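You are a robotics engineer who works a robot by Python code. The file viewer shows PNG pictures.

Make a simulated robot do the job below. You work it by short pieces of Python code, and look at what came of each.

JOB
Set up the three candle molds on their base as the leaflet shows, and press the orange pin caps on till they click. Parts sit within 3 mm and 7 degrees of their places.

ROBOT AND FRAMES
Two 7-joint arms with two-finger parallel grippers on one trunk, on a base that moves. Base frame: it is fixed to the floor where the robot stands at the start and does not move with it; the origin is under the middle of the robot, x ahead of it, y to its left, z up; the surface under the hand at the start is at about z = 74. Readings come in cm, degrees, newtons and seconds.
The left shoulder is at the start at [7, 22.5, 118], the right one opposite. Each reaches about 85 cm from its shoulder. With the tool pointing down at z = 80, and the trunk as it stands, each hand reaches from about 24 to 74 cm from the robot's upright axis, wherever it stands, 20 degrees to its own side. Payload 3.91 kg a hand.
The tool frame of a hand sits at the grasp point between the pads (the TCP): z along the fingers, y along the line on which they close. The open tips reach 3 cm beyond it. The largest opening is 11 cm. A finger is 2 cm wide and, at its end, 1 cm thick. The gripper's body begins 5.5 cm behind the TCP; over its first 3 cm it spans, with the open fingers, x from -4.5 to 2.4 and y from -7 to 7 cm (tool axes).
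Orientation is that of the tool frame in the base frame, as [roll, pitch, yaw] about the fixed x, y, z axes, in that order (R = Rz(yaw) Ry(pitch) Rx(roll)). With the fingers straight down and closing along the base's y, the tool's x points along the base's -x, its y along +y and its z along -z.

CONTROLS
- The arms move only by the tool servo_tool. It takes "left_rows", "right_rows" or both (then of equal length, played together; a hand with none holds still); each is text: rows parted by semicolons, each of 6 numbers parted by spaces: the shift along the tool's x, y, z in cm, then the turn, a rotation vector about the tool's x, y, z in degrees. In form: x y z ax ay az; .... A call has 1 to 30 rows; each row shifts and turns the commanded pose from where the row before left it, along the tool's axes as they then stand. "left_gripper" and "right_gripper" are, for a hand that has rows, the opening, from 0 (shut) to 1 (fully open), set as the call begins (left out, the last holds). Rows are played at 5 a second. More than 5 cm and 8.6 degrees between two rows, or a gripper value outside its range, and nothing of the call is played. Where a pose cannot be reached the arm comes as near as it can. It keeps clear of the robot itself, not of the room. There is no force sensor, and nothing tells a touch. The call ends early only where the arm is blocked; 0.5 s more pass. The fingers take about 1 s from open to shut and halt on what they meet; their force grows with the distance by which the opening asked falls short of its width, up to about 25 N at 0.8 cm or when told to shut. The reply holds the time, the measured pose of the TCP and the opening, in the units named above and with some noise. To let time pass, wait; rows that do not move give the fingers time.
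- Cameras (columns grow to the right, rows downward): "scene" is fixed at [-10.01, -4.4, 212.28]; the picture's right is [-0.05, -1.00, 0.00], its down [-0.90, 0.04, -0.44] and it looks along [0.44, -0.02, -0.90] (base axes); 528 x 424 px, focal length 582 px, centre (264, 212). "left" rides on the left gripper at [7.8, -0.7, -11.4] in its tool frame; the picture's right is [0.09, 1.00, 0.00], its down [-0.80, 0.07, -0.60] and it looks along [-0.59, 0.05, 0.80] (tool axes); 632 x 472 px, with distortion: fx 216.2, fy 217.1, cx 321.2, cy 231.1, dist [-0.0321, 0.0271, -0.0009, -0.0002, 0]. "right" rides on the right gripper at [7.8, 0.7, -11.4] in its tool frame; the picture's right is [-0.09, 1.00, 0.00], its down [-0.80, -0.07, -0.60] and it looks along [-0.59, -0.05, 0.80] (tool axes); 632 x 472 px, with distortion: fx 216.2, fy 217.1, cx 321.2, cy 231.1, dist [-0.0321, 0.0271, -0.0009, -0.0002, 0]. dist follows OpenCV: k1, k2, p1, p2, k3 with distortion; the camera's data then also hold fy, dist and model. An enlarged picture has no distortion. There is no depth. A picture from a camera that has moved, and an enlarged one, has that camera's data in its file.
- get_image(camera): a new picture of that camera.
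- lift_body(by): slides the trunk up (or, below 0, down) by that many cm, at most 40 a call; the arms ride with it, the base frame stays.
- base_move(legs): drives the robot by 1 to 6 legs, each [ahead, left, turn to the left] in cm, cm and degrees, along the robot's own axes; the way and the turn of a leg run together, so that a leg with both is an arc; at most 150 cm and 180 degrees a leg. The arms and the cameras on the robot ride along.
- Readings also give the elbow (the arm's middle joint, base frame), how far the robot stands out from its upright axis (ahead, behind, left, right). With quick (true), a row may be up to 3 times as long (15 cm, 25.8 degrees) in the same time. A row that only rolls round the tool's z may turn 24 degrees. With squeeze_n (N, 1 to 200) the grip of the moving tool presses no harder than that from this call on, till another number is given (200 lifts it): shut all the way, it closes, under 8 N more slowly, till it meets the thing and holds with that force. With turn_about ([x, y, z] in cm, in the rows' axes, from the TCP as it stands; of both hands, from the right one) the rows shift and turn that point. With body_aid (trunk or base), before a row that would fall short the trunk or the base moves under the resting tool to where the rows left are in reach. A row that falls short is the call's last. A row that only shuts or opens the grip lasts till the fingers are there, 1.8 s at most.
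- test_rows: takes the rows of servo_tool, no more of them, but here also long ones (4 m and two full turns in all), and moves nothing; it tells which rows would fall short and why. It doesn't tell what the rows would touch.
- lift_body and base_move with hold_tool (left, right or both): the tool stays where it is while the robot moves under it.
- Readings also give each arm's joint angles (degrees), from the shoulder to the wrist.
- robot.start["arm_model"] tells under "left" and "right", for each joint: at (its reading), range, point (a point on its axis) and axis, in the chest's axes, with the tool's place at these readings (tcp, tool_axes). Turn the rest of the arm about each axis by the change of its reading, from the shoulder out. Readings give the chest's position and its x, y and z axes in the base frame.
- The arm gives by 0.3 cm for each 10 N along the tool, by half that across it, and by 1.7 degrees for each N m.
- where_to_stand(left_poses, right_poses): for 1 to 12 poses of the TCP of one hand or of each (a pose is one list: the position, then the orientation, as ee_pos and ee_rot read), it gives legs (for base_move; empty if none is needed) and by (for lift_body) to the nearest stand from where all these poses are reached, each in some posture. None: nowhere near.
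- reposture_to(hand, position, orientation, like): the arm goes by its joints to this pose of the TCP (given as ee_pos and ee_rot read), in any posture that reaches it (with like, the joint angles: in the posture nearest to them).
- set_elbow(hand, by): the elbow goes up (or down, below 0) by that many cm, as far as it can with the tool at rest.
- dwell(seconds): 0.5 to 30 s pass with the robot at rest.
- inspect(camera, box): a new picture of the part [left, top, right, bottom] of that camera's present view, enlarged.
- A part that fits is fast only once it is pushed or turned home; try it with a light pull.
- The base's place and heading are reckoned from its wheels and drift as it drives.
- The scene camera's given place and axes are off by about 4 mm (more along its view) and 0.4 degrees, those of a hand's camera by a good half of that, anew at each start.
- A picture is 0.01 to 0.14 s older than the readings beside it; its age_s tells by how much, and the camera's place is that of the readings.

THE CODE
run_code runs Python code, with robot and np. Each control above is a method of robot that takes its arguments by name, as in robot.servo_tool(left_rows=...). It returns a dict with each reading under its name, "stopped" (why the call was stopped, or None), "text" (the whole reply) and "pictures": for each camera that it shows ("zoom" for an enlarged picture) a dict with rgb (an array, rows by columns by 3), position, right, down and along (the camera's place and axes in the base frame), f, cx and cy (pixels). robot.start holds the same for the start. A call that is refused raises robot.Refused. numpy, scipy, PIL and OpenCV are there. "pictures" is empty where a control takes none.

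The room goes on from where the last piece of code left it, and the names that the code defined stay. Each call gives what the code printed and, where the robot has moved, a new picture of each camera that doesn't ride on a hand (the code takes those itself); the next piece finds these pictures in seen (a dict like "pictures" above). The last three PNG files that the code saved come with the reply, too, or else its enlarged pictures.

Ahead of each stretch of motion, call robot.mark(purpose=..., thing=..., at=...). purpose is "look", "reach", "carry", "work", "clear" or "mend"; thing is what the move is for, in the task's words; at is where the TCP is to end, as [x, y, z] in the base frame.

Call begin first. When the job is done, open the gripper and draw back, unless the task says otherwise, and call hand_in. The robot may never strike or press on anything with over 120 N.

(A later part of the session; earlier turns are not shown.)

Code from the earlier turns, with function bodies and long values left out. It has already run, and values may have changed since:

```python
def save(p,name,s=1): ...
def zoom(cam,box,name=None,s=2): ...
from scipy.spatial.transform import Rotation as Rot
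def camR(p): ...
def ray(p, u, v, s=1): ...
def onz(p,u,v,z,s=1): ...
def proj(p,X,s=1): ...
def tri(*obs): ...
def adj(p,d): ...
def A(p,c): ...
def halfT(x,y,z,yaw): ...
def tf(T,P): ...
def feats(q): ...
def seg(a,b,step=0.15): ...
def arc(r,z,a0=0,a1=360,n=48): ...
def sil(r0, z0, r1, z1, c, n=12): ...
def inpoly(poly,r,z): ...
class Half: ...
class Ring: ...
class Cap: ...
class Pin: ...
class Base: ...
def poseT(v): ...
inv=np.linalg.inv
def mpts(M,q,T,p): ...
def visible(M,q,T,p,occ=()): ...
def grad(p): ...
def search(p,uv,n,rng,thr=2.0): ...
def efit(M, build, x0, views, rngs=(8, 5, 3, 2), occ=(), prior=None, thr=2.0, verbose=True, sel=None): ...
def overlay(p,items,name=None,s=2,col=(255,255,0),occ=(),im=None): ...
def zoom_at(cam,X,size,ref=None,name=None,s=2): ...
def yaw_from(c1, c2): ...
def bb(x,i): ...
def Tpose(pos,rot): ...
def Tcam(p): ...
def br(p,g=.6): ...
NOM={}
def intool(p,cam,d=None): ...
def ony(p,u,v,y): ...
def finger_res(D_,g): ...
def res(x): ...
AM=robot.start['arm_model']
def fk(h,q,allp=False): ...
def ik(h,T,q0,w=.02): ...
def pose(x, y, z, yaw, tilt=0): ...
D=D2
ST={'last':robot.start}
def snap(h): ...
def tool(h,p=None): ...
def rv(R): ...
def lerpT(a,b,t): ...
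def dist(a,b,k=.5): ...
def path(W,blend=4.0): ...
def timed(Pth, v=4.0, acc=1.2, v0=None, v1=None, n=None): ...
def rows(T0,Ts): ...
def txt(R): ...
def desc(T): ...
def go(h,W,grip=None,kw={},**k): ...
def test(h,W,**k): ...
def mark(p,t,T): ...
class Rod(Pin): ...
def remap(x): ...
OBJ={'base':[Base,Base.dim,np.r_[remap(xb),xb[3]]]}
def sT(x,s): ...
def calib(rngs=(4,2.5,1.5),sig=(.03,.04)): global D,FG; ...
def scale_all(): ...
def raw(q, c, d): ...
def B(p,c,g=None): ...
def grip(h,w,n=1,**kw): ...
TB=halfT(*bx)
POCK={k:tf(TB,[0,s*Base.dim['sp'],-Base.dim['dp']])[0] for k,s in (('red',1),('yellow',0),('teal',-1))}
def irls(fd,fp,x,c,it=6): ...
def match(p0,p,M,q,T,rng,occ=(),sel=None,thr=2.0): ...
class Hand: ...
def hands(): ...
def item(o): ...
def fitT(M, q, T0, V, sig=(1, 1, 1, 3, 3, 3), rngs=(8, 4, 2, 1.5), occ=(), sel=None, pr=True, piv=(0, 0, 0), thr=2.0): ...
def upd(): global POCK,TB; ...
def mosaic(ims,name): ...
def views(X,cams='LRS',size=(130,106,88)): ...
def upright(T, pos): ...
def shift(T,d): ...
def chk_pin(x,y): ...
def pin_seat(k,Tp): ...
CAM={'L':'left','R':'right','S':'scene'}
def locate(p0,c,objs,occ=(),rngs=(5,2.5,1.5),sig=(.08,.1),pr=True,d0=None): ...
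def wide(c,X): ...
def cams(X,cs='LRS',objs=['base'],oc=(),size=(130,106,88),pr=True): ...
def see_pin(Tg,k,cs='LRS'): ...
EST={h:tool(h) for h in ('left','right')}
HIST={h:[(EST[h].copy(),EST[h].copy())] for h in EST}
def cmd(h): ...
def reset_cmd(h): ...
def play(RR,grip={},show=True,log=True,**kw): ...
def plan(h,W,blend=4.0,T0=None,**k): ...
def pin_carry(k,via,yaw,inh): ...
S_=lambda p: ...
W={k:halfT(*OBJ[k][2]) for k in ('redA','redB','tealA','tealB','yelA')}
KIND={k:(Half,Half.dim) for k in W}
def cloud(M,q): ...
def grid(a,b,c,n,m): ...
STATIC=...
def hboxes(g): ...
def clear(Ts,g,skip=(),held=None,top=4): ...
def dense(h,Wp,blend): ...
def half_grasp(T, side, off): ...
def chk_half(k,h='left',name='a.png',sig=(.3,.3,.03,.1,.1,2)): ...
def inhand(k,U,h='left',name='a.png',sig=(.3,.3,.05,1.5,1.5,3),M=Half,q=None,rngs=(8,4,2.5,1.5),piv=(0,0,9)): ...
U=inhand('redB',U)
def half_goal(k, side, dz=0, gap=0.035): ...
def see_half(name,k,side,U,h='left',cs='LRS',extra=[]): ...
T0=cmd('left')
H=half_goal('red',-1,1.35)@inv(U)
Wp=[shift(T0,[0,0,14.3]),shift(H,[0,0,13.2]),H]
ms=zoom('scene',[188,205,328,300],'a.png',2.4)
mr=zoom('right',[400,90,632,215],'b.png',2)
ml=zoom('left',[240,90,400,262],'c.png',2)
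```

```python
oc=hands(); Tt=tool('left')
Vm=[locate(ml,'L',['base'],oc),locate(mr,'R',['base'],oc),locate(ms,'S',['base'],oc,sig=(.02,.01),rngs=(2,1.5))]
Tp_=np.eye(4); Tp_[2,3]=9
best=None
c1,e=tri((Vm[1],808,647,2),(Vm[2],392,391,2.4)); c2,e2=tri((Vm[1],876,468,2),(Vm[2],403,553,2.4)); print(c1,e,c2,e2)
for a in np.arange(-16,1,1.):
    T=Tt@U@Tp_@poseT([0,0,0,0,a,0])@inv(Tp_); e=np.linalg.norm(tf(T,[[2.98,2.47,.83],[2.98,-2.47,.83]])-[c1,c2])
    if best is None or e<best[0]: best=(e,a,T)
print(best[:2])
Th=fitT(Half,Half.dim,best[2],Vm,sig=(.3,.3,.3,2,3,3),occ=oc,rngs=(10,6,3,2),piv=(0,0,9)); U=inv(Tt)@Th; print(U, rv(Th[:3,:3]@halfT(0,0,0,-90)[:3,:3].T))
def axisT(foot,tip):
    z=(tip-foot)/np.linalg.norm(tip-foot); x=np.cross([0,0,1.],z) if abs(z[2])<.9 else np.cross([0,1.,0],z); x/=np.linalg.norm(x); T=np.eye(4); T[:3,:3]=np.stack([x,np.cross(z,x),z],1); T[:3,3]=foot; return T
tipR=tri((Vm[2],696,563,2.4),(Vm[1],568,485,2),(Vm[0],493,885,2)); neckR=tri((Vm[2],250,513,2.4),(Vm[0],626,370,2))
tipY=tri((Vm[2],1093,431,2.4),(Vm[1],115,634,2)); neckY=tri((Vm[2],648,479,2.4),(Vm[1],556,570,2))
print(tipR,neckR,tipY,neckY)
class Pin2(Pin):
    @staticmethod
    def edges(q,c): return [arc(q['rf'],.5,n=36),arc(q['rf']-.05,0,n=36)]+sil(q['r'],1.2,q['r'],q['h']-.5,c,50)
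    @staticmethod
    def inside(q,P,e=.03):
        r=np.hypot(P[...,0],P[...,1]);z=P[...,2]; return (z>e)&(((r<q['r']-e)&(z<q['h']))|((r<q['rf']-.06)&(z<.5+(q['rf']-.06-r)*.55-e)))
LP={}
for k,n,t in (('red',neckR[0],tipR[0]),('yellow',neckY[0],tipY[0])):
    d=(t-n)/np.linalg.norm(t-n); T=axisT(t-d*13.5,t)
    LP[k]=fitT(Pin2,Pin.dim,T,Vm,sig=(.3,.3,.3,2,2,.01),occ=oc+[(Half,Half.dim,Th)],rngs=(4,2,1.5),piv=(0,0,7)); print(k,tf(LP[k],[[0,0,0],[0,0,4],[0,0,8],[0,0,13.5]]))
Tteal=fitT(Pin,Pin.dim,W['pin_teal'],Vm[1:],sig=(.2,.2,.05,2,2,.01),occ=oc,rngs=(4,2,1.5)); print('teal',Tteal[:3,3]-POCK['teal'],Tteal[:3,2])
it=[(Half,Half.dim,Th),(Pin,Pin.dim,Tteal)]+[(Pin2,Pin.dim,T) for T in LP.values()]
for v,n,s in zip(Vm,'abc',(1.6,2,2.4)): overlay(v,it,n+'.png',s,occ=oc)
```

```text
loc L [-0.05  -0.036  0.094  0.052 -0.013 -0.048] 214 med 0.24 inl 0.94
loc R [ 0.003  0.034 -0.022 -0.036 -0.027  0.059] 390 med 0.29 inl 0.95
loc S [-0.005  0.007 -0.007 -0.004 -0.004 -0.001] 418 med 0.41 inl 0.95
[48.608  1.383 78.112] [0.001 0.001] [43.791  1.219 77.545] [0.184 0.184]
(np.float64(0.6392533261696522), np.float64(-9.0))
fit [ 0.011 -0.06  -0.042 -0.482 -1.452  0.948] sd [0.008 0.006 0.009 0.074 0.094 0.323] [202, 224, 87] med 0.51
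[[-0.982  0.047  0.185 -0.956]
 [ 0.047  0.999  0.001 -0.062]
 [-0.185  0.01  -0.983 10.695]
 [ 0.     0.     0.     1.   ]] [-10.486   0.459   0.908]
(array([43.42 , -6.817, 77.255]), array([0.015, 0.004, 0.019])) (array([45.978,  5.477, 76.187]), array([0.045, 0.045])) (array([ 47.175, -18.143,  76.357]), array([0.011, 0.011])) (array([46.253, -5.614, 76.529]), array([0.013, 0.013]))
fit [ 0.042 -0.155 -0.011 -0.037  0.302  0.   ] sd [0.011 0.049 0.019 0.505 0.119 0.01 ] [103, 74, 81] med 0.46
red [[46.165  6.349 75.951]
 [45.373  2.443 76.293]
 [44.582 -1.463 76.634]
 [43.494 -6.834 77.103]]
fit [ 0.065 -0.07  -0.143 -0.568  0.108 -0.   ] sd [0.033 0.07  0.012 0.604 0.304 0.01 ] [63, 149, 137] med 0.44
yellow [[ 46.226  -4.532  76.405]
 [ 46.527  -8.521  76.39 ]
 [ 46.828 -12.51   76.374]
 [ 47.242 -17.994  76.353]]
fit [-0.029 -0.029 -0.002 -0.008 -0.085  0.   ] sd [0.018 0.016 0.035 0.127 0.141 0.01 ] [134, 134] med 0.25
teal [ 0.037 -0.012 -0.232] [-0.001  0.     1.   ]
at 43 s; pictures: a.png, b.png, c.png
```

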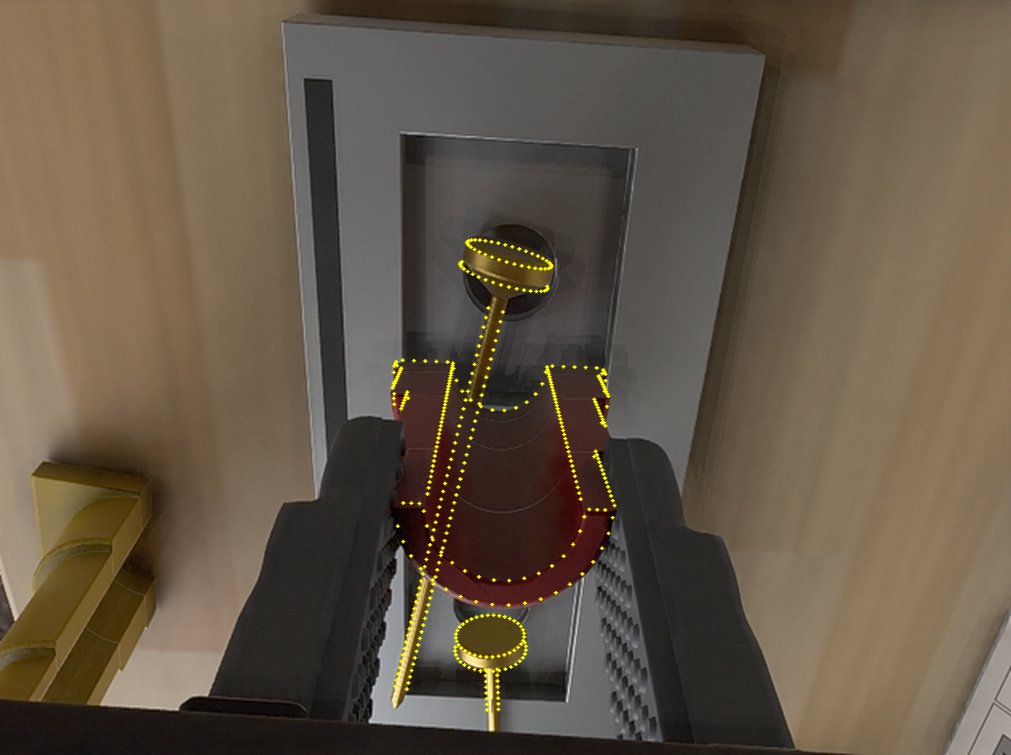

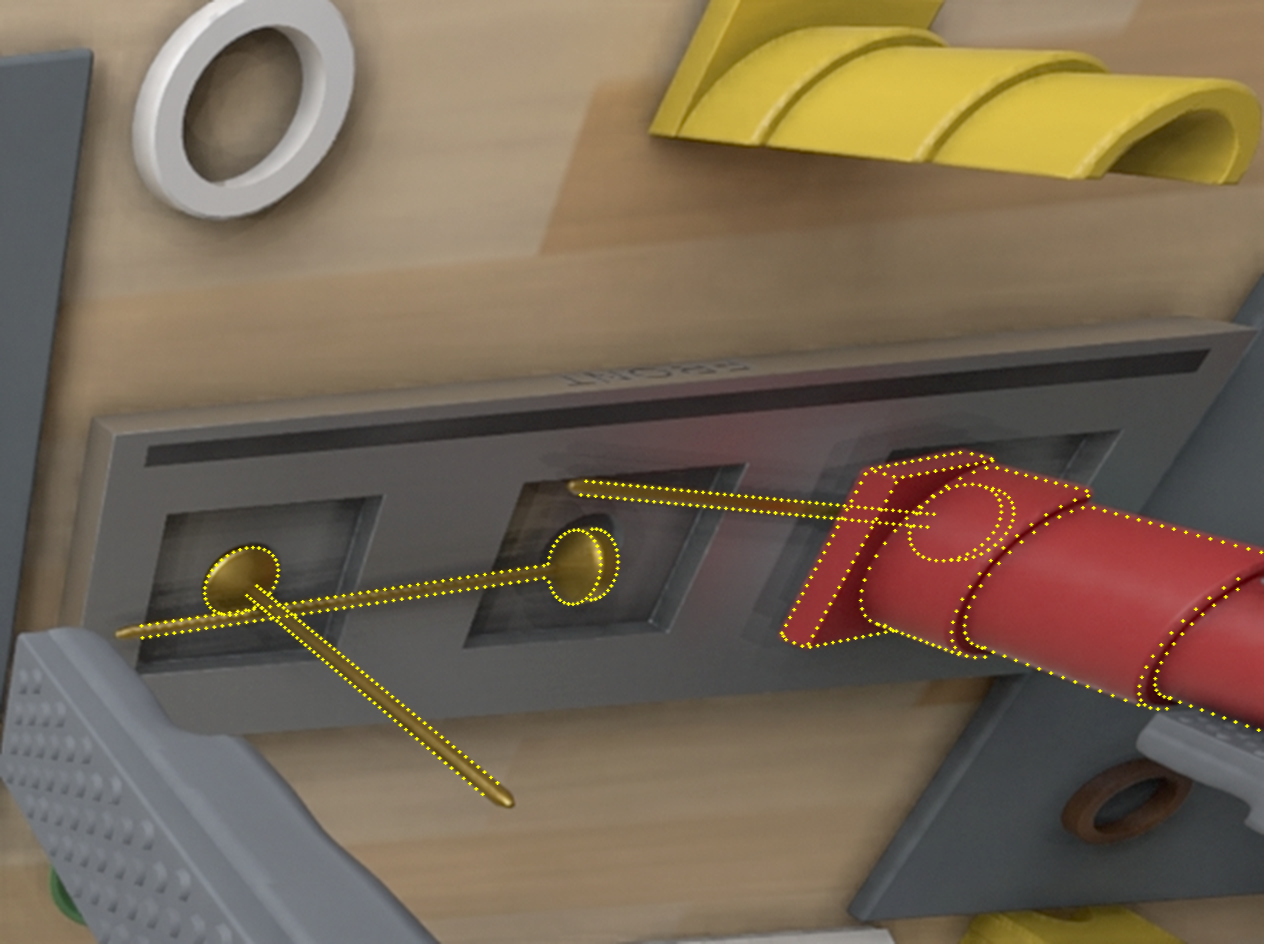

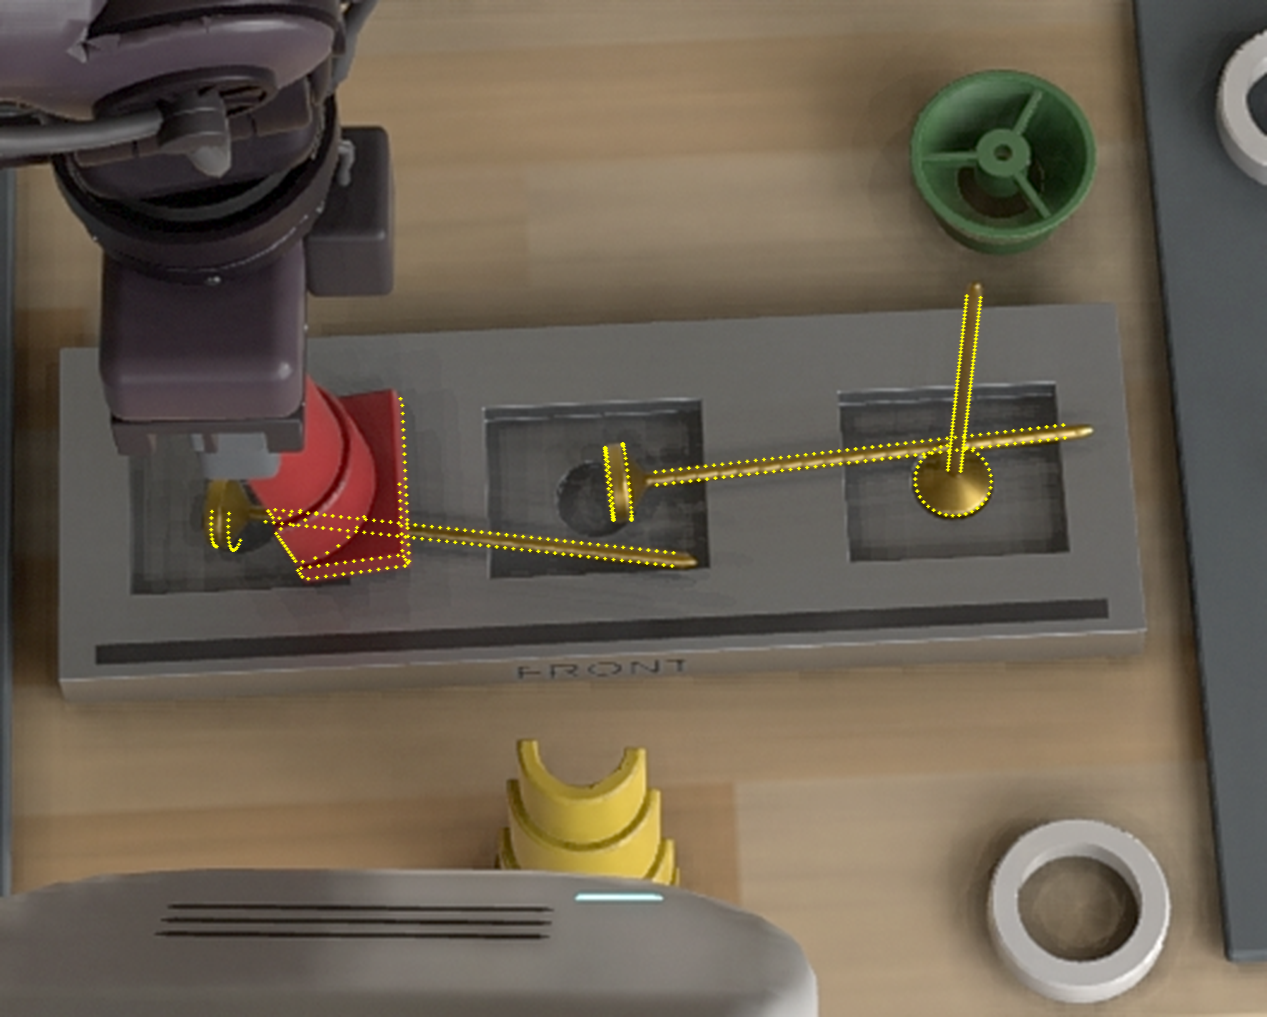

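```python
W['pin_red']=LP['red']; W['pin_yellow']=LP['yellow']; W['pin_teal']=Tteal
_cl=cloud
def cloud(M,q):
    if M is Pin or M is Pin2: return np.vstack([np.array([[0,0,z] for z in np.linspace(.8,13.5,52)]),arc(1.07,0,n=12)[0],arc(1.07,.45,n=12)[0]])
    if M is Half:
        P=[_cl(M,q),np.array([[a,b,0] for a in np.linspace(0,q['d'],8) for b in np.linspace(-q['w'],q['w'],13) if np.hypot(a,b)>q['ri']])]
        P+=[arc(q['ri'],z,-90,90,9)[0] for z in np.linspace(0,q['h3'],15)]
        return np.vstack(P)
    return _cl(M,q)
from scipy.spatial import cKDTree
def clear(Ts,g,skip=(),held=None,top=4,need=None,extra={}):
    C={k:tf(W[k],cloud(*KIND[k])) for k in W if k not in skip}; C.update({k:v for k,v in STATIC.items() if k not in skip}); C.update(extra); out={}
    Bx=np.array(hboxes(g),float); tree=cKDTree(held) if held is not None else None
    for k,P in C.items():
        m=(99,0,0)
        for i,T in enumerate(Ts):
            Q=tf(inv(T),P); d=np.linalg.norm(np.maximum(np.maximum(Bx[:,0,None]-Q[None],Q[None]-Bx[:,1,None]),0),axis=-1).min(1)
            if d.min()<m[0]: m=(round(float(d.min()),2),i,int(d.argmin()))
            if tree is not None:
                d=tree.query(Q)[0].min()
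                if d<m[0]: m=(round(float(d),2),i,'held')
        out[k]=m
    print('clear',sorted(out.items(),key=lambda a:a[1][0])[:top],'of',len(Ts))
    if need is not None:
        for k,m in out.items():
            if m[0]<need.get(k,need['*']): raise RuntimeError('too close: %s %s'%(k,m))
    return out
def dense(h,Wp,blend,T0=None,**k):
    # the played rows joined by straight lines, and the same with the lag's corner cutting
    T0=cmd(h) if T0 is None else T0; Ts=[T0]+timed(path([T0]+list(Wp),blend),**k); out=[]
    for a,b in zip(Ts[:-1],Ts[1:]): m=max(1,int(dist(a,b)/.4)); out+=[lerpT(a,b,(j+1)/m) for j in range(m)]
    for a,b,c in zip(Ts[:-2],Ts[1:-1],Ts[2:]): out.append(lerpT(b,lerpT(a,c,.5),.6))
    return out
def sgo(h,Wp,g,need,grip=None,skip=(),held=None,blend=4.0,extra={},kw={},dry=False,**k):
    clear(dense(h,Wp,blend,**k),g,skip,held,need=need,extra=extra)
    if not dry: return go(h,Wp,grip=grip,blend=blend,kw=kw,**k)
def hand_cloud(T,g):
    P=[]
    for a,b in hboxes(g):
        P.append(np.array(np.meshgrid(*[np.linspace(a[i],b[i],max(2,int((b[i]-a[i])/1.2)+1)) for i in range(3)])).reshape(3,-1).T)
    return tf(T,np.vstack(P))
def rod_grasp(T,y,zend,lean):
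    f=T[:3,3]; a=T[:3,2]; p=f+a*(y-f[1])/a[1]; yaw=np.degrees(np.arctan2(-a[1],-a[0]))
    G=pose(p[0],p[1],zend,yaw,-lean); return shift(G,-3*G[:3,2])
GY=rod_grasp(LP['yellow'],-6.9,76.11,15); print(desc(GY),GY[:3,0]); UY=inv(GY)@LP['yellow']
def pinpose(foot,el,az=-90):
    a=np.array([np.cos(np.radians(el))*np.cos(np.radians(az)),np.cos(np.radians(el))*np.sin(np.radians(az)),np.sin(np.radians(el))]); return axisT(np.array(foot,float),np.array(foot)+a)
PH=pinpose((46,3,93),45); HL=PH@inv(UY); print(desc(HL))
def tip_grasp(P,s=13.5,roll=0):
    z=-P[:3,2]; y=np.array([1.,0,0]); y-=z*(y@z); y/=np.linalg.norm(y); x=np.cross(y,z)
    if x[1]>0: x,y=-x,-y
    T=np.eye(4); T[:3,:3]=np.stack([x,y,z],1); T[:3,3]=P[:3,3]+P[:3,2]*s; return T@poseT([0,0,0,0,0,roll])
HR=tip_grasp(PH); print(desc(HR),HR[:3,0])
PARK=halfT(43.5,17.0,75.1,-90)
test('left',[shift(cmd('left'),[0,0,3]),PARK@inv(U),shift(GY,[0,0,10]),GY,shift(GY,[0,0,10]),HL])
test('right',[shift(HR,-6*HR[:3,2]),HR,pose(46.2,-4.2,96,270),pose(46.2,-4.2,88.5,270),pose(46.2,5.8,96,270),pose(46.2,5.8,88.5,270)])
for P in (HR,pose(46.2,5.8,88.5,270),pose(46.2,-14,88.5,270),pose(34,-42,78,270)):
    print([(np.round(q).astype(int).tolist(),round(e,2)) for q,e in (ik('right',P,np.array(q0)) for q0 in ([105,30,-115,90,-70,-15,80],AM['right']['at']))])
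print([(np.round(q).astype(int).tolist(),round(e,2)) for q,e in [ik('left',P,np.array(ST['last']['left_joint angles'])) for P in (GY,HL)]])
```

```text
[46.346 -6.126 79.008] yaw 94.32 zaxis [ 0.019 -0.258 -0.966] [-0.073  0.963 -0.259]
[46.     3.722 95.968] yaw 90.00 zaxis [-0.    -0.868 -0.497]
[ 46.     -6.546 102.546] yaw 270.00 zaxis [ 0.     0.707 -0.707] [ 0.    -0.707 -0.707]
every row is in reach
right hand would fall short: row 3, 4, 5, 6 (row 3: joint 1, 2 at its end (1 is at the shoulder); short by 2.5 cm and 16.0 degrees; the last pose is in reach with the trunk moved by -35.0 cm; with body_aid the robot looks for a place from which the rows are in reach)
[([102, 56, -98, 113, -48, 28, 70], np.float64(0.0)), ([-46, 134, 39, 115, -15, 34, 84], np.float64(0.0))]
[([101, -1, -110, 81, -71, 14, 82], np.float64(0.0)), ([-66, 147, 62, 117, -51, 9, 84], np.float64(14.48))]
[([105, 33, -116, 104, -70, 8, 69], np.float64(0.0)), ([-66, 147, 54, 108, -61, 12, 72], np.float64(1.34))]
[([93, 87, -121, 110, -64, -9, 21], np.float64(0.0)), ([-43, 122, -6, 113, -33, 4, 37], np.float64(0.0))]
[([91, 8, -117, 85, -48, 5, 83], np.float64(0.0)), ([94, 56, -111, 110, -20, 29, 66], np.float64(0.0))]
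at 43 s; pictures: scene
```

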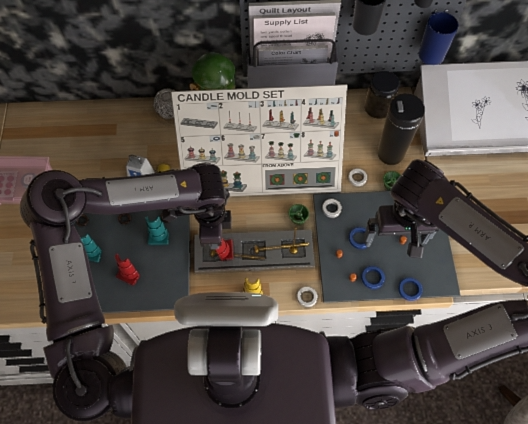

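```python
T0=cmd('left'); H=shift(PARK,[0,0,.05])@inv(U)
Wp=[shift(T0,[0,0,4.0]),shift(H,[0,0,5.2]),H]
mark('mend','red mold half',H)
sgo('left',Wp,3.2,{'*':1.0,'pin_red':.25,'base':.5},skip=['redB'],held=tf(U,cloud(Half,Half.dim)),blend=[1.8,2],v=3,v0=(1.0,.6),v1=(.6,1.0))
oc=hands(); Tg=tool('left')@U; X=tf(Tg,cloud(Half,Half.dim))
V=[B(zoom_at('left',X,106),'L'),B(zoom_at('scene',X,88),'S')]
Th=fitT(Half,Half.dim,Tg,V,sig=(.3,.3,.3,2,3,3),occ=oc,rngs=(6,3,2),piv=(0,0,9)); print(Th[:3,3],Th[:3,2])
mosaic([overlay(v,[(Half,Half.dim,Th)],s=1.3,occ=oc) for v in V],'a.png')
```

```text
clear [('base', (1.37, 0, 'held')), ('pin_red', (1.42, 0, 'held')), ('tealA', (3.48, 42, 'held')), ('pin_yellow', (5.73, 0, 'held'))] of 52
t 45.4 n 10 left [43.502 16.081 85.764] yaw 87.42 zaxis [ 0.01   0.184 -0.983] | err [-0.002  0.088 -0.052] [-0.035 -0.043  0.126] grip 3.17 q [112.2, 24.8, -129.4, 109.3, -66.2, 7.1, 76.2]
fit [-0.01   0.044  0.108  0.004 -0.114  1.037] sd [0.01  0.003 0.022 0.043 0.063 0.243] [185, 49] med 0.49
[43.552 17.103 75.184] [-0.001  0.003  1.   ]
at 45 s; pictures: scene, a.png
```

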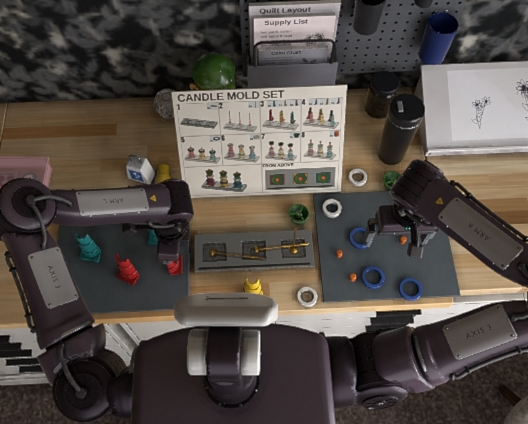

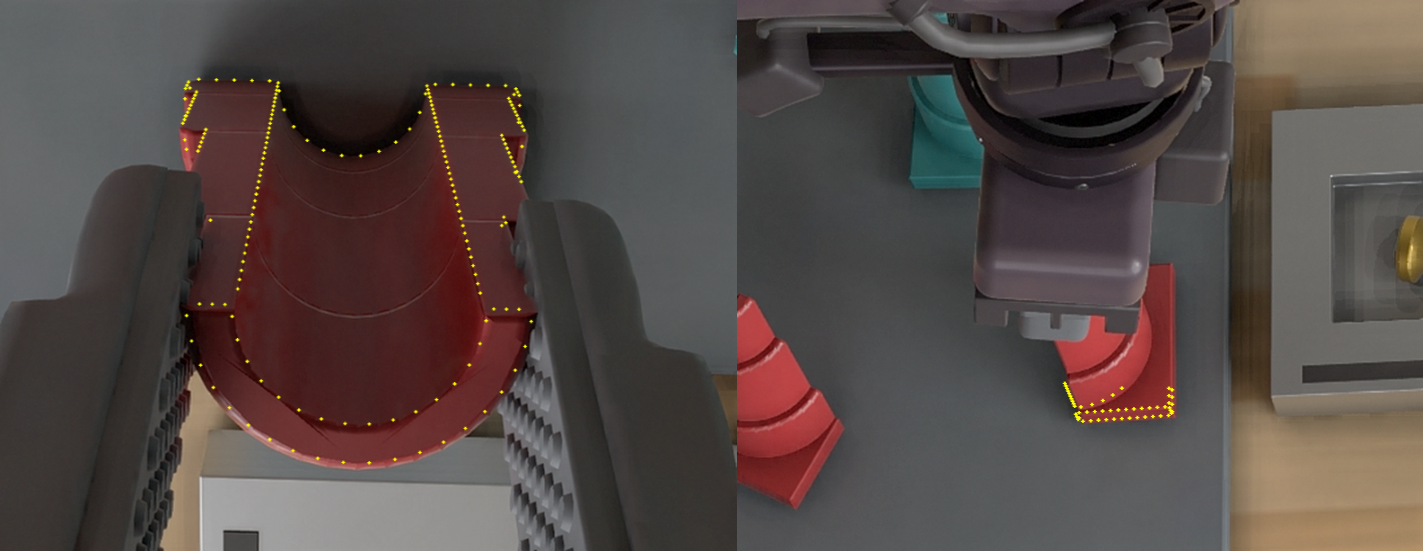

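```python
mark('mend','red mold half',tool('left')); grip('left',4.8)
W['redB']=halfT(Th[0,3],Th[1,3],75.13,np.degrees(np.arctan2(Th[1,0],Th[0,0])))
T0=cmd('left'); H=shift(GY,[0,0,3.0])
Wp=[shift(T0,[0,-2,5.0]),shift(H,[0,2,6.0]),H]
mark('mend','pin',H)
sgo('left',Wp,4.8,{'*':1.5,'redB':.55},blend=[2.5,3],v1=(1.2,1.0))
def see_rod(k,cs='LRS',name='a.png',sig=(.2,.2,.2,2,2,.01)):
    oc=hands(); X=tf(W[k],cloud(Pin,Pin.dim)); V=cams(X,cs,oc=oc)
    T=fitT(Pin2,Pin.dim,W[k],V,sig=sig,occ=oc,rngs=(4,2,1.5),piv=(0,0,5))
    mosaic([overlay(v,[(Pin2,Pin.dim,T)],s=1,occ=oc) for v in V],name); ST['V']=V
    Tl=Tcam(V[0])@inv(NOM['left']@poseT(D['L'])); print('true tool',desc(Tl),'pin',tf(T,[[0,0,0],[0,0,3]])); return T,Tl
Tp,Tl=see_rod('pin_yellow')
G=rod_grasp(Tp,-6.9,76.11,15); print('to go',(inv(Tl)@G)[:3,3],G[:3,3]-Tl[:3,3],rv(G[:3,:3]@Tl[:3,:3].T))
```

```text
t 46.2 n 1 left [43.529 16.108 85.902] yaw 87.30 zaxis [ 0.011  0.186 -0.983] | err [0.025 0.114 0.086] [ 0.089 -0.084  0.001] grip 4.77 q [112.2, 24.8, -129.4, 109.2, -66.3, 7.2, 76.1]
clear [('redB', (0.78, 1, 2)), ('pin_red', (1.8, 65, 2)), ('pin_yellow', (2.54, 65, 0)), ('base', (2.7, 65, 2))] of 76
t 48.8 n 11 left [46.157 -6.146 81.956] yaw 93.97 zaxis [ 0.021 -0.255 -0.967] | err [-0.144 -0.016 -0.027] [ 0.165 -0.171 -0.279] grip 4.77 q [96.2, 8.8, -117.3, 89.6, -48.6, 7.1, 86.5]
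loc L [ 0.004  0.052  0.006 -0.086 -0.006 -0.034] 423 med 0.28 inl 0.9
loc R [-0.035  0.036 -0.073 -0.039 -0.041  0.078] 509 med 0.28 inl 0.93
loc S [ 0.004  0.007 -0.003 -0.004  0.002 -0.001] 206 med 0.47 inl 0.92
fit [ 0.009 -0.019 -0.035 -0.14   0.055  0.   ] sd [0.004 0.011 0.008 0.141 0.062 0.01 ] [139, 128, 47] med 0.56
true tool [46.169 -6.196 82.009] yaw 93.99 zaxis [ 0.021 -0.256 -0.966] pin [[46.228 -4.497 76.374]
 [46.456 -7.488 76.37 ]]
to go [0.827 0.178 2.886] [ 0.183  0.07  -3.001] [-0.114  0.174  0.384]
at 49 s; pictures: scene, a.png
```

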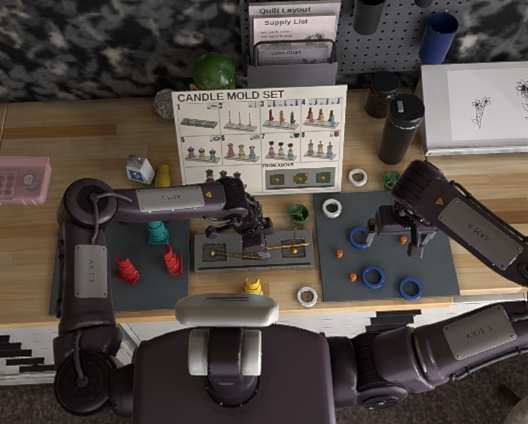

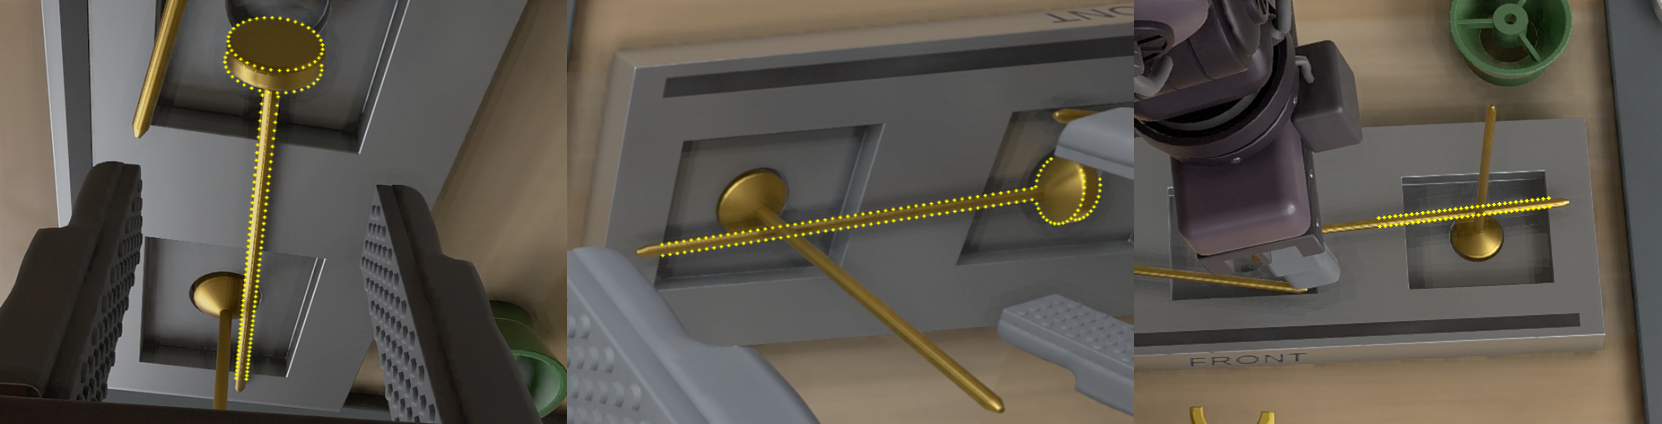

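```python
W['pin_yellow']=Tp
clear([lerpT(Tl,G,t) for t in np.linspace(0,1,8)],1.4,skip=['base'],need={'*':.6,'pin_yellow':.15})
A1=shift(G,[0,0,2.6]); mark('mend','pin',G)
play({'left':rows(Tl,[lerpT(Tl,A1,.3),lerpT(Tl,A1,.6),A1,lerpT(A1,G,.15),lerpT(A1,G,.4),lerpT(A1,G,.65),lerpT(A1,G,.87),G])},{'left':1.4})
Tp,Tl=see_rod('pin_yellow'); print(tf(inv(Tl)@Tp,[[0,0,1.3],[0,0,3.3]]))
zoom_at('right',[Tl[:3,3]+[0,0,-2.5]],106,name='b.png'); zoom('left',[270,150,376,250],'c.png',1.5)
```

```text
clear [('pin_yellow', (0.63, 7, 0)), ('pin_red', (0.84, 7, 2)), ('yelA', (3.23, 7, 4)), ('pin_teal', (5.04, 0, 4))] of 8
t 50.6 n 8 left [46.327 -6.056 79.096] yaw 94.51 zaxis [ 0.024 -0.258 -0.966] | err [-0.118  0.006  0.093] [ 0.073 -0.323 -0.069] grip 1.37 q [92.6, 8.1, -118.9, 86.7, -46.5, 5.4, 84.7]
loc L [ 0.045 -0.031 -0.002 -0.055 -0.037  0.042] 272 med 0.25 inl 0.89
loc R [-0.027  0.041 -0.052 -0.022 -0.032  0.068] 419 med 0.33 inl 0.92
loc S [ 0.003  0.007 -0.004 -0.004  0.002 -0.001] 201 med 0.45 inl 0.92
fit [ 0.018 -0.048  0.026 -0.498 -0.192  0.   ] sd [0.005 0.017 0.019 0.201 0.086 0.01 ] [111, 92, 47] med 0.45
true tool [46.361 -6.038 79.082] yaw 94.46 zaxis [ 0.024 -0.259 -0.966] pin [[46.265 -4.521 76.283]
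 [46.483 -7.512 76.305]]
[[ 0.939  0.005  2.636]
 [-0.996 -0.004  3.142]]
at 51 s; pictures: scene, a.png, b.png, c.png
```

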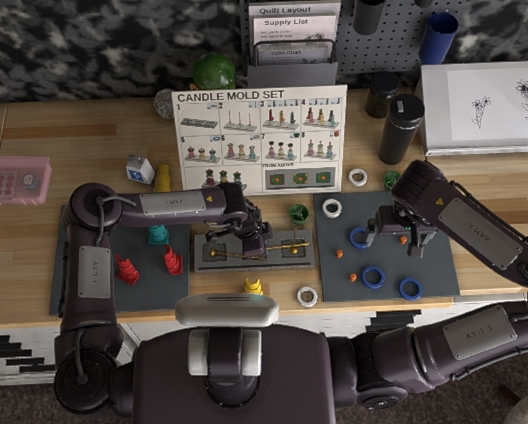

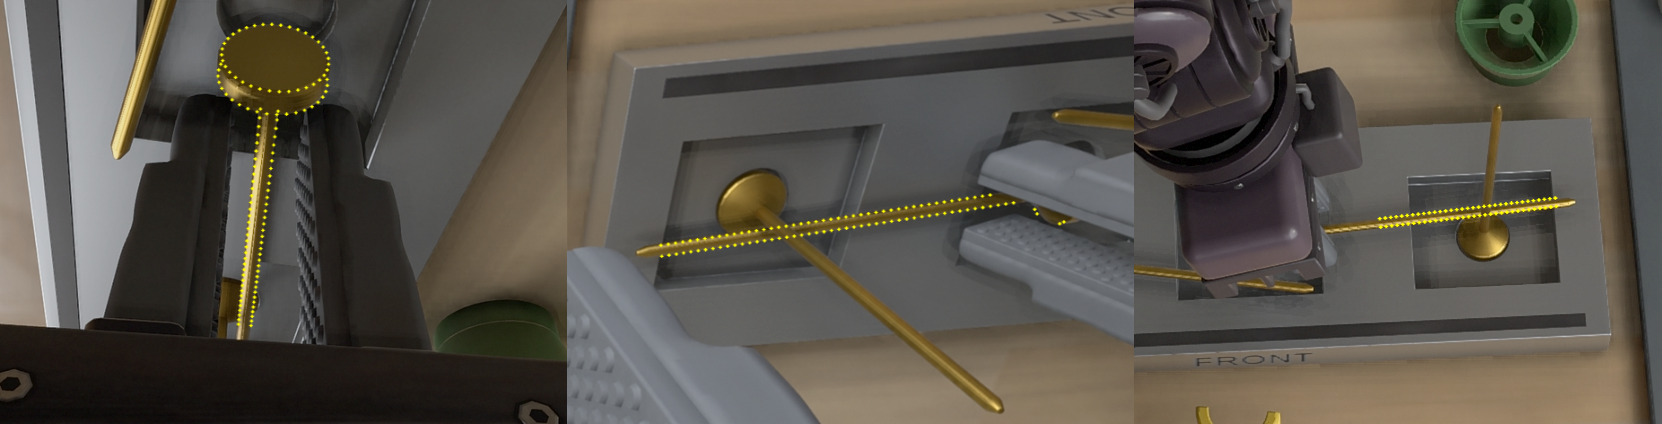

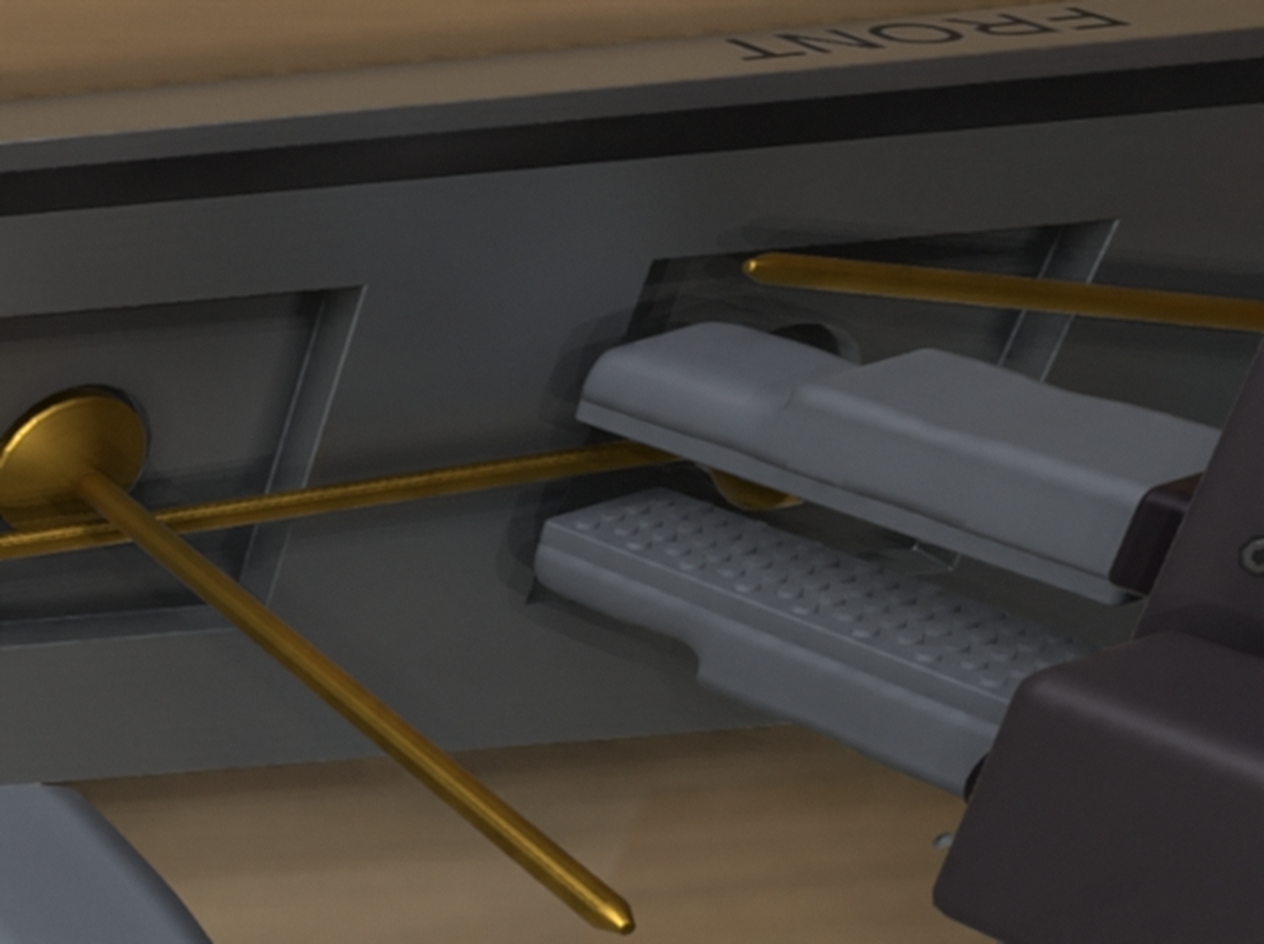

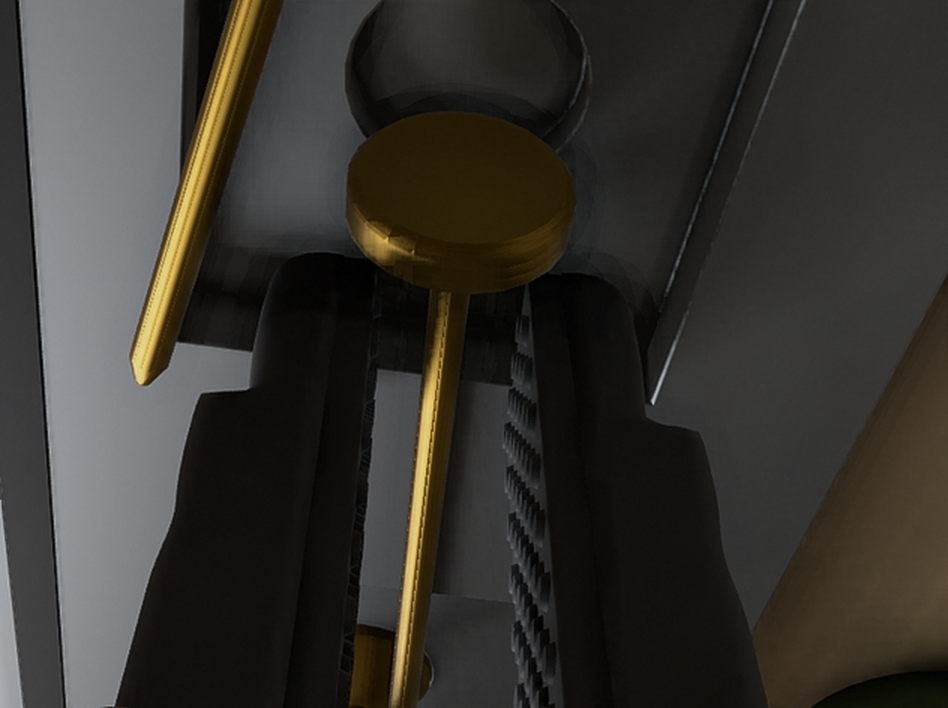

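```python
play({'left':rows(Tl,[shift(Tl,[0,0,-.1])])},{'left':0})
UY=inv(shift(Tl,[0,0,-.1]))@W['pin_yellow']
T0=cmd('left'); H=shift(T0,[1.0,0,2.5]); mark('mend','pin',H)
go('left',[H],v=1,acc=.5)
W['pin_yellow']=tool('left')@UY
Tp,Tl=see_rod('pin_yellow',sig=(.3,.3,.2,4,2,.01)); UY=inv(Tl)@Tp; print(tf(UY,[[0,0,1.3],[0,0,3.3],[0,0,13.5]]))
```

```text
t 51.4 n 1 left [46.313 -6.135 79.05 ] yaw 94.41 zaxis [ 0.023 -0.258 -0.966] | err [-0.131 -0.073  0.148] [ 0.096 -0.288 -0.169] grip 0.25 q [92.4, 7.9, -118.9, 86.4, -46.5, 5.5, 84.6]
t 52.7 n 4 left [47.359 -6.062 81.364] yaw 94.41 zaxis [ 0.022 -0.256 -0.966] | err [-0.061 -0.    -0.026] [ 0.156 -0.239 -0.13 ] grip 0.26 q [95.6, 8.3, -118.1, 86.8, -47.8, 8.3, 85.2]
loc L [ 0.016 -0.01  -0.059 -0.032 -0.013 -0.054] 296 med 0.26 inl 0.87
loc R [-0.019  0.054 -0.014 -0.012 -0.025  0.056] 508 med 0.26 inl 0.92
loc S [ 0.002  0.006 -0.003 -0.004  0.001 -0.   ] 231 med 0.49 inl 0.91
fit [ 0.04  -0.004 -0.119  0.978  0.553  0.   ] sd [0.01  0.023 0.02  0.273 0.135 0.01 ] [59, 71, 65] med 0.55
true tool [47.364 -6.013 81.399] yaw 94.43 zaxis [ 0.021 -0.257 -0.966] pin [[47.205 -4.396 78.843]
 [47.46  -7.384 78.778]]
[[  0.98   -0.027   2.413]
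 [ -0.941  -0.011   2.97 ]
 [-10.737   0.066   5.811]]
at 53 s; pictures: scene, a.png
```

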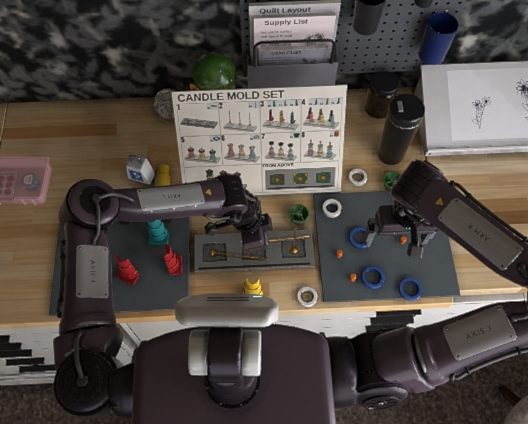

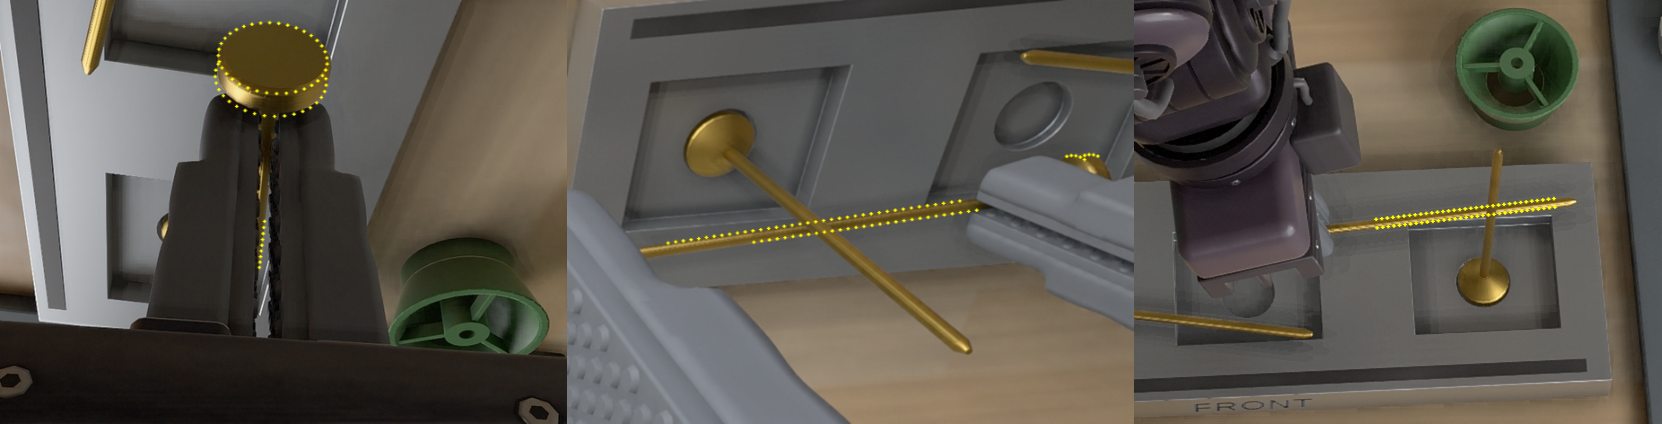

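```python
PH=pinpose((47,3,93),45)
def match_roll(P,Tref):
    best=min(np.arange(-180,180,.5),key=lambda a:np.linalg.norm(rv((P@poseT([0,0,0,0,0,a]))[:3,:3].T@Tref[:3,:3]))); return P@poseT([0,0,0,0,0,best])
HL=PH@inv(UY); print(desc(HL))
T0=cmd('left'); mid=lerpT(T0,HL,.35); mid[:3,3]=[48.3,-2.5,90.5]
mark('mend','pin',HL)
sgo('left',[mid,HL],.3,{'*':1.3},skip=['pin_yellow'],held=tf(UY,cloud(Pin,Pin.dim)),blend=4,v=3.2,acc=.9)
Tp=tool('left')@UY
HR=tip_grasp(Tp); PRE=shift(HR,-7.5*HR[:3,2])
q1,e=ik('right',PRE,np.array([102,56,-98,113,-48,28,70])); q0=np.array(ST['last']['right_joint angles']); print(q1,e)
for t in np.linspace(0,1,11):
    T,Ps=fk('right',q0+(q1-q0)*t,True); print(round(t,1),desc(T),'elbow',Ps[3])
clear([fk('right',q0+(q1-q0)*t) for t in np.linspace(0,1,40)],11,skip=['pin_yellow'],extra={'left':hand_cloud(tool('left'),.3),'pin':tf(Tp,cloud(Pin,Pin.dim))})
```

```text
[47.017  3.722 95.941] yaw 89.80 zaxis [ 0.001 -0.876 -0.482]
clear [('pin_teal', (1.91, 0, 'held')), ('base', (2.21, 0, 'held')), ('pin_red', (3.07, 0, 'held')), ('yelA', (4.75, 0, 4))] of 63
t 55.9 n 11 left [46.836  3.659 96.091] yaw 89.72 zaxis [-0.002 -0.878 -0.478] | err [-0.164 -0.057  0.134] [-0.239  0.147 -0.063] grip 0.26 q [93.1, 55.8, -109.8, 109.2, -19.4, 30.0, 65.6]
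[109.277  61.193 -96.28  109.393 -56.186  38.352  65.486] 0.00023387952664207965
0.0 [ 37.588 -34.408 101.371] yaw 179.94 zaxis [ 0.001  0.002 -1.   ] elbow [ 12.107 -47.571 133.921]
0.1 [ 37.874 -35.784 101.807] yaw 180.76 zaxis [ 0.067  0.129 -0.989] elbow [  8.816 -49.357 131.518]
0.2 [ 38.468 -35.823 101.763] yaw 184.45 zaxis [ 0.131  0.264 -0.956] elbow [  6.713 -50.765 128.37 ]
0.3 [ 39.516 -34.571 101.589] yaw 191.31 zaxis [ 0.183  0.399 -0.899] elbow [  5.957 -51.772 124.923]
0.4 [ 40.956 -32.179 101.624] yaw 201.31 zaxis [ 0.211  0.522 -0.826] elbow [  6.548 -52.364 121.65 ]
0.5 [ 42.564 -28.892 102.087] yaw 213.74 zaxis [ 0.211  0.626 -0.751] elbow [  8.331 -52.539 118.995]
0.6 [ 44.06  -25.037 103.019] yaw 227.09 zaxis [ 0.182  0.705 -0.686] elbow [ 11.016 -52.308 117.323]
0.7 [ 45.221 -20.997 104.292] yaw 239.79 zaxis [ 0.133  0.753 -0.644] elbow [ 14.212 -51.691 116.88 ]
0.8 [ 45.974 -17.188 105.677] yaw 251.10 zaxis [ 0.076  0.769 -0.634] elbow [ 17.472 -50.717 117.77 ]
0.9 [ 46.425 -14.018 106.963] yaw 261.04 zaxis [ 0.026  0.752 -0.658] elbow [ 20.346 -49.421 119.948]
1.0 [ 46.828 -11.859 108.068] yaw -89.97 zaxis [-0.001  0.704 -0.71 ] elbow [ 22.427 -47.839 123.23 ]
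clear [('pin', (7.11, 39, 2)), ('pin_teal', (13.66, 29, 2)), ('left', (15.24, 39, 2)), ('yelA', (21.71, 38, 0))] of 40
at 56 s; pictures: scene
```

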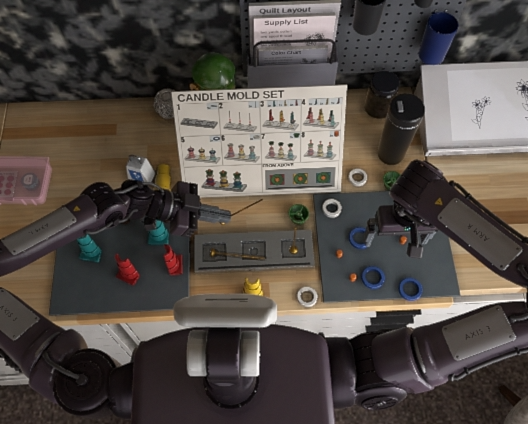

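```python
mark('mend','pin',PRE)
r=robot.reposture_to(hand='right',position=[float(v) for v in PRE[:3,3]],orientation=[float(v) for v in Rot.from_matrix(PRE[:3,:3]).as_euler('xyz',degrees=True)],like=[float(v) for v in q1]); ST['last']=r; print(r['text'])
reset_cmd('right'); EST['right']=PRE.copy(); HIST['right']=[(PRE.copy(),PRE.copy()),(PRE.copy(),tool('right'))]
print(desc(tool('right')))
save(snap('right'),'r.png',1.5)
def see_air(Tg,cs='LRS',sig=(.3,.3,.3,3,3,.01),piv=(0,0,2.3)):
    oc=hands(); X=tf(Tg,cloud(Pin,Pin.dim)); V=[B(zoom_at(CAM[c],X,106 if c!='S' else 88),c) for c in cs]
    T=fitT(Pin2,Pin.dim,Tg,V,sig=sig,occ=oc,rngs=(14,8,4,2),piv=piv)
    mosaic([overlay(v,[(Pin2,Pin.dim,T)],s=1,occ=oc) for v in V],'a.png'); ST['V']=V
    print('pin',tf(T,[[0,0,0],[0,0,13.5]]),'in right tool',tf(inv(tool('right'))@T,[[0,0,0],[0,0,13.5]])); return T
Tp=see_air(tool('left')@UY)
```

```text
time_s: 60.9
left_ee_pos: [46.87, 3.79, 95.96]
left_ee_rot: [179.4, 61.6, 89.3]
left_grip_width: 0.26
left_joint angles: [92.9, 55.7, -110.0, 109.2, -19.2, 29.8, 65.4]
left_elbow: [25.54, 46.19, 118.32]
right_ee_pos: [46.85, -11.99, 107.98]
right_ee_rot: [179.6, 44.8, -90.2]
right_grip_width: 10.99
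right_joint angles: [106.3, 61.8, -91.8, 109.9, -58.7, 37.7, 65.1]
right_elbow: [22.31, -48.18, 122.25]
trunk travel left (down, up): [-67.5, 26.5]
robot x, y, heading: [0.18, 0.05, -0.1]
stands out: [53.8, 26.5, 53.7, 54.8]
chest position: [0.44, 0.02, 117.75]
chest axes: [[1.0, 0.0, -0.004], [0.0, 1.0, 0.0002], [0.004, -0.0002, 1.0]]
[ 46.78  -11.717 107.909] yaw -89.99 zaxis [-0.002  0.703 -0.711]
fit [ 0.038 -0.094  0.061 -1.235 -0.585  0.   ] sd [0.005 0.01  0.013 0.107 0.044 0.01 ] [61, 108, 93] med 0.26
pin [[ 46.872   2.758  93.059]
 [ 46.749  -6.534 102.851]] in right tool [[ 0.158 -0.139 20.738]
 [-0.126  0.015  7.241]]
at 61 s; pictures: scene, r.png, a.png
```

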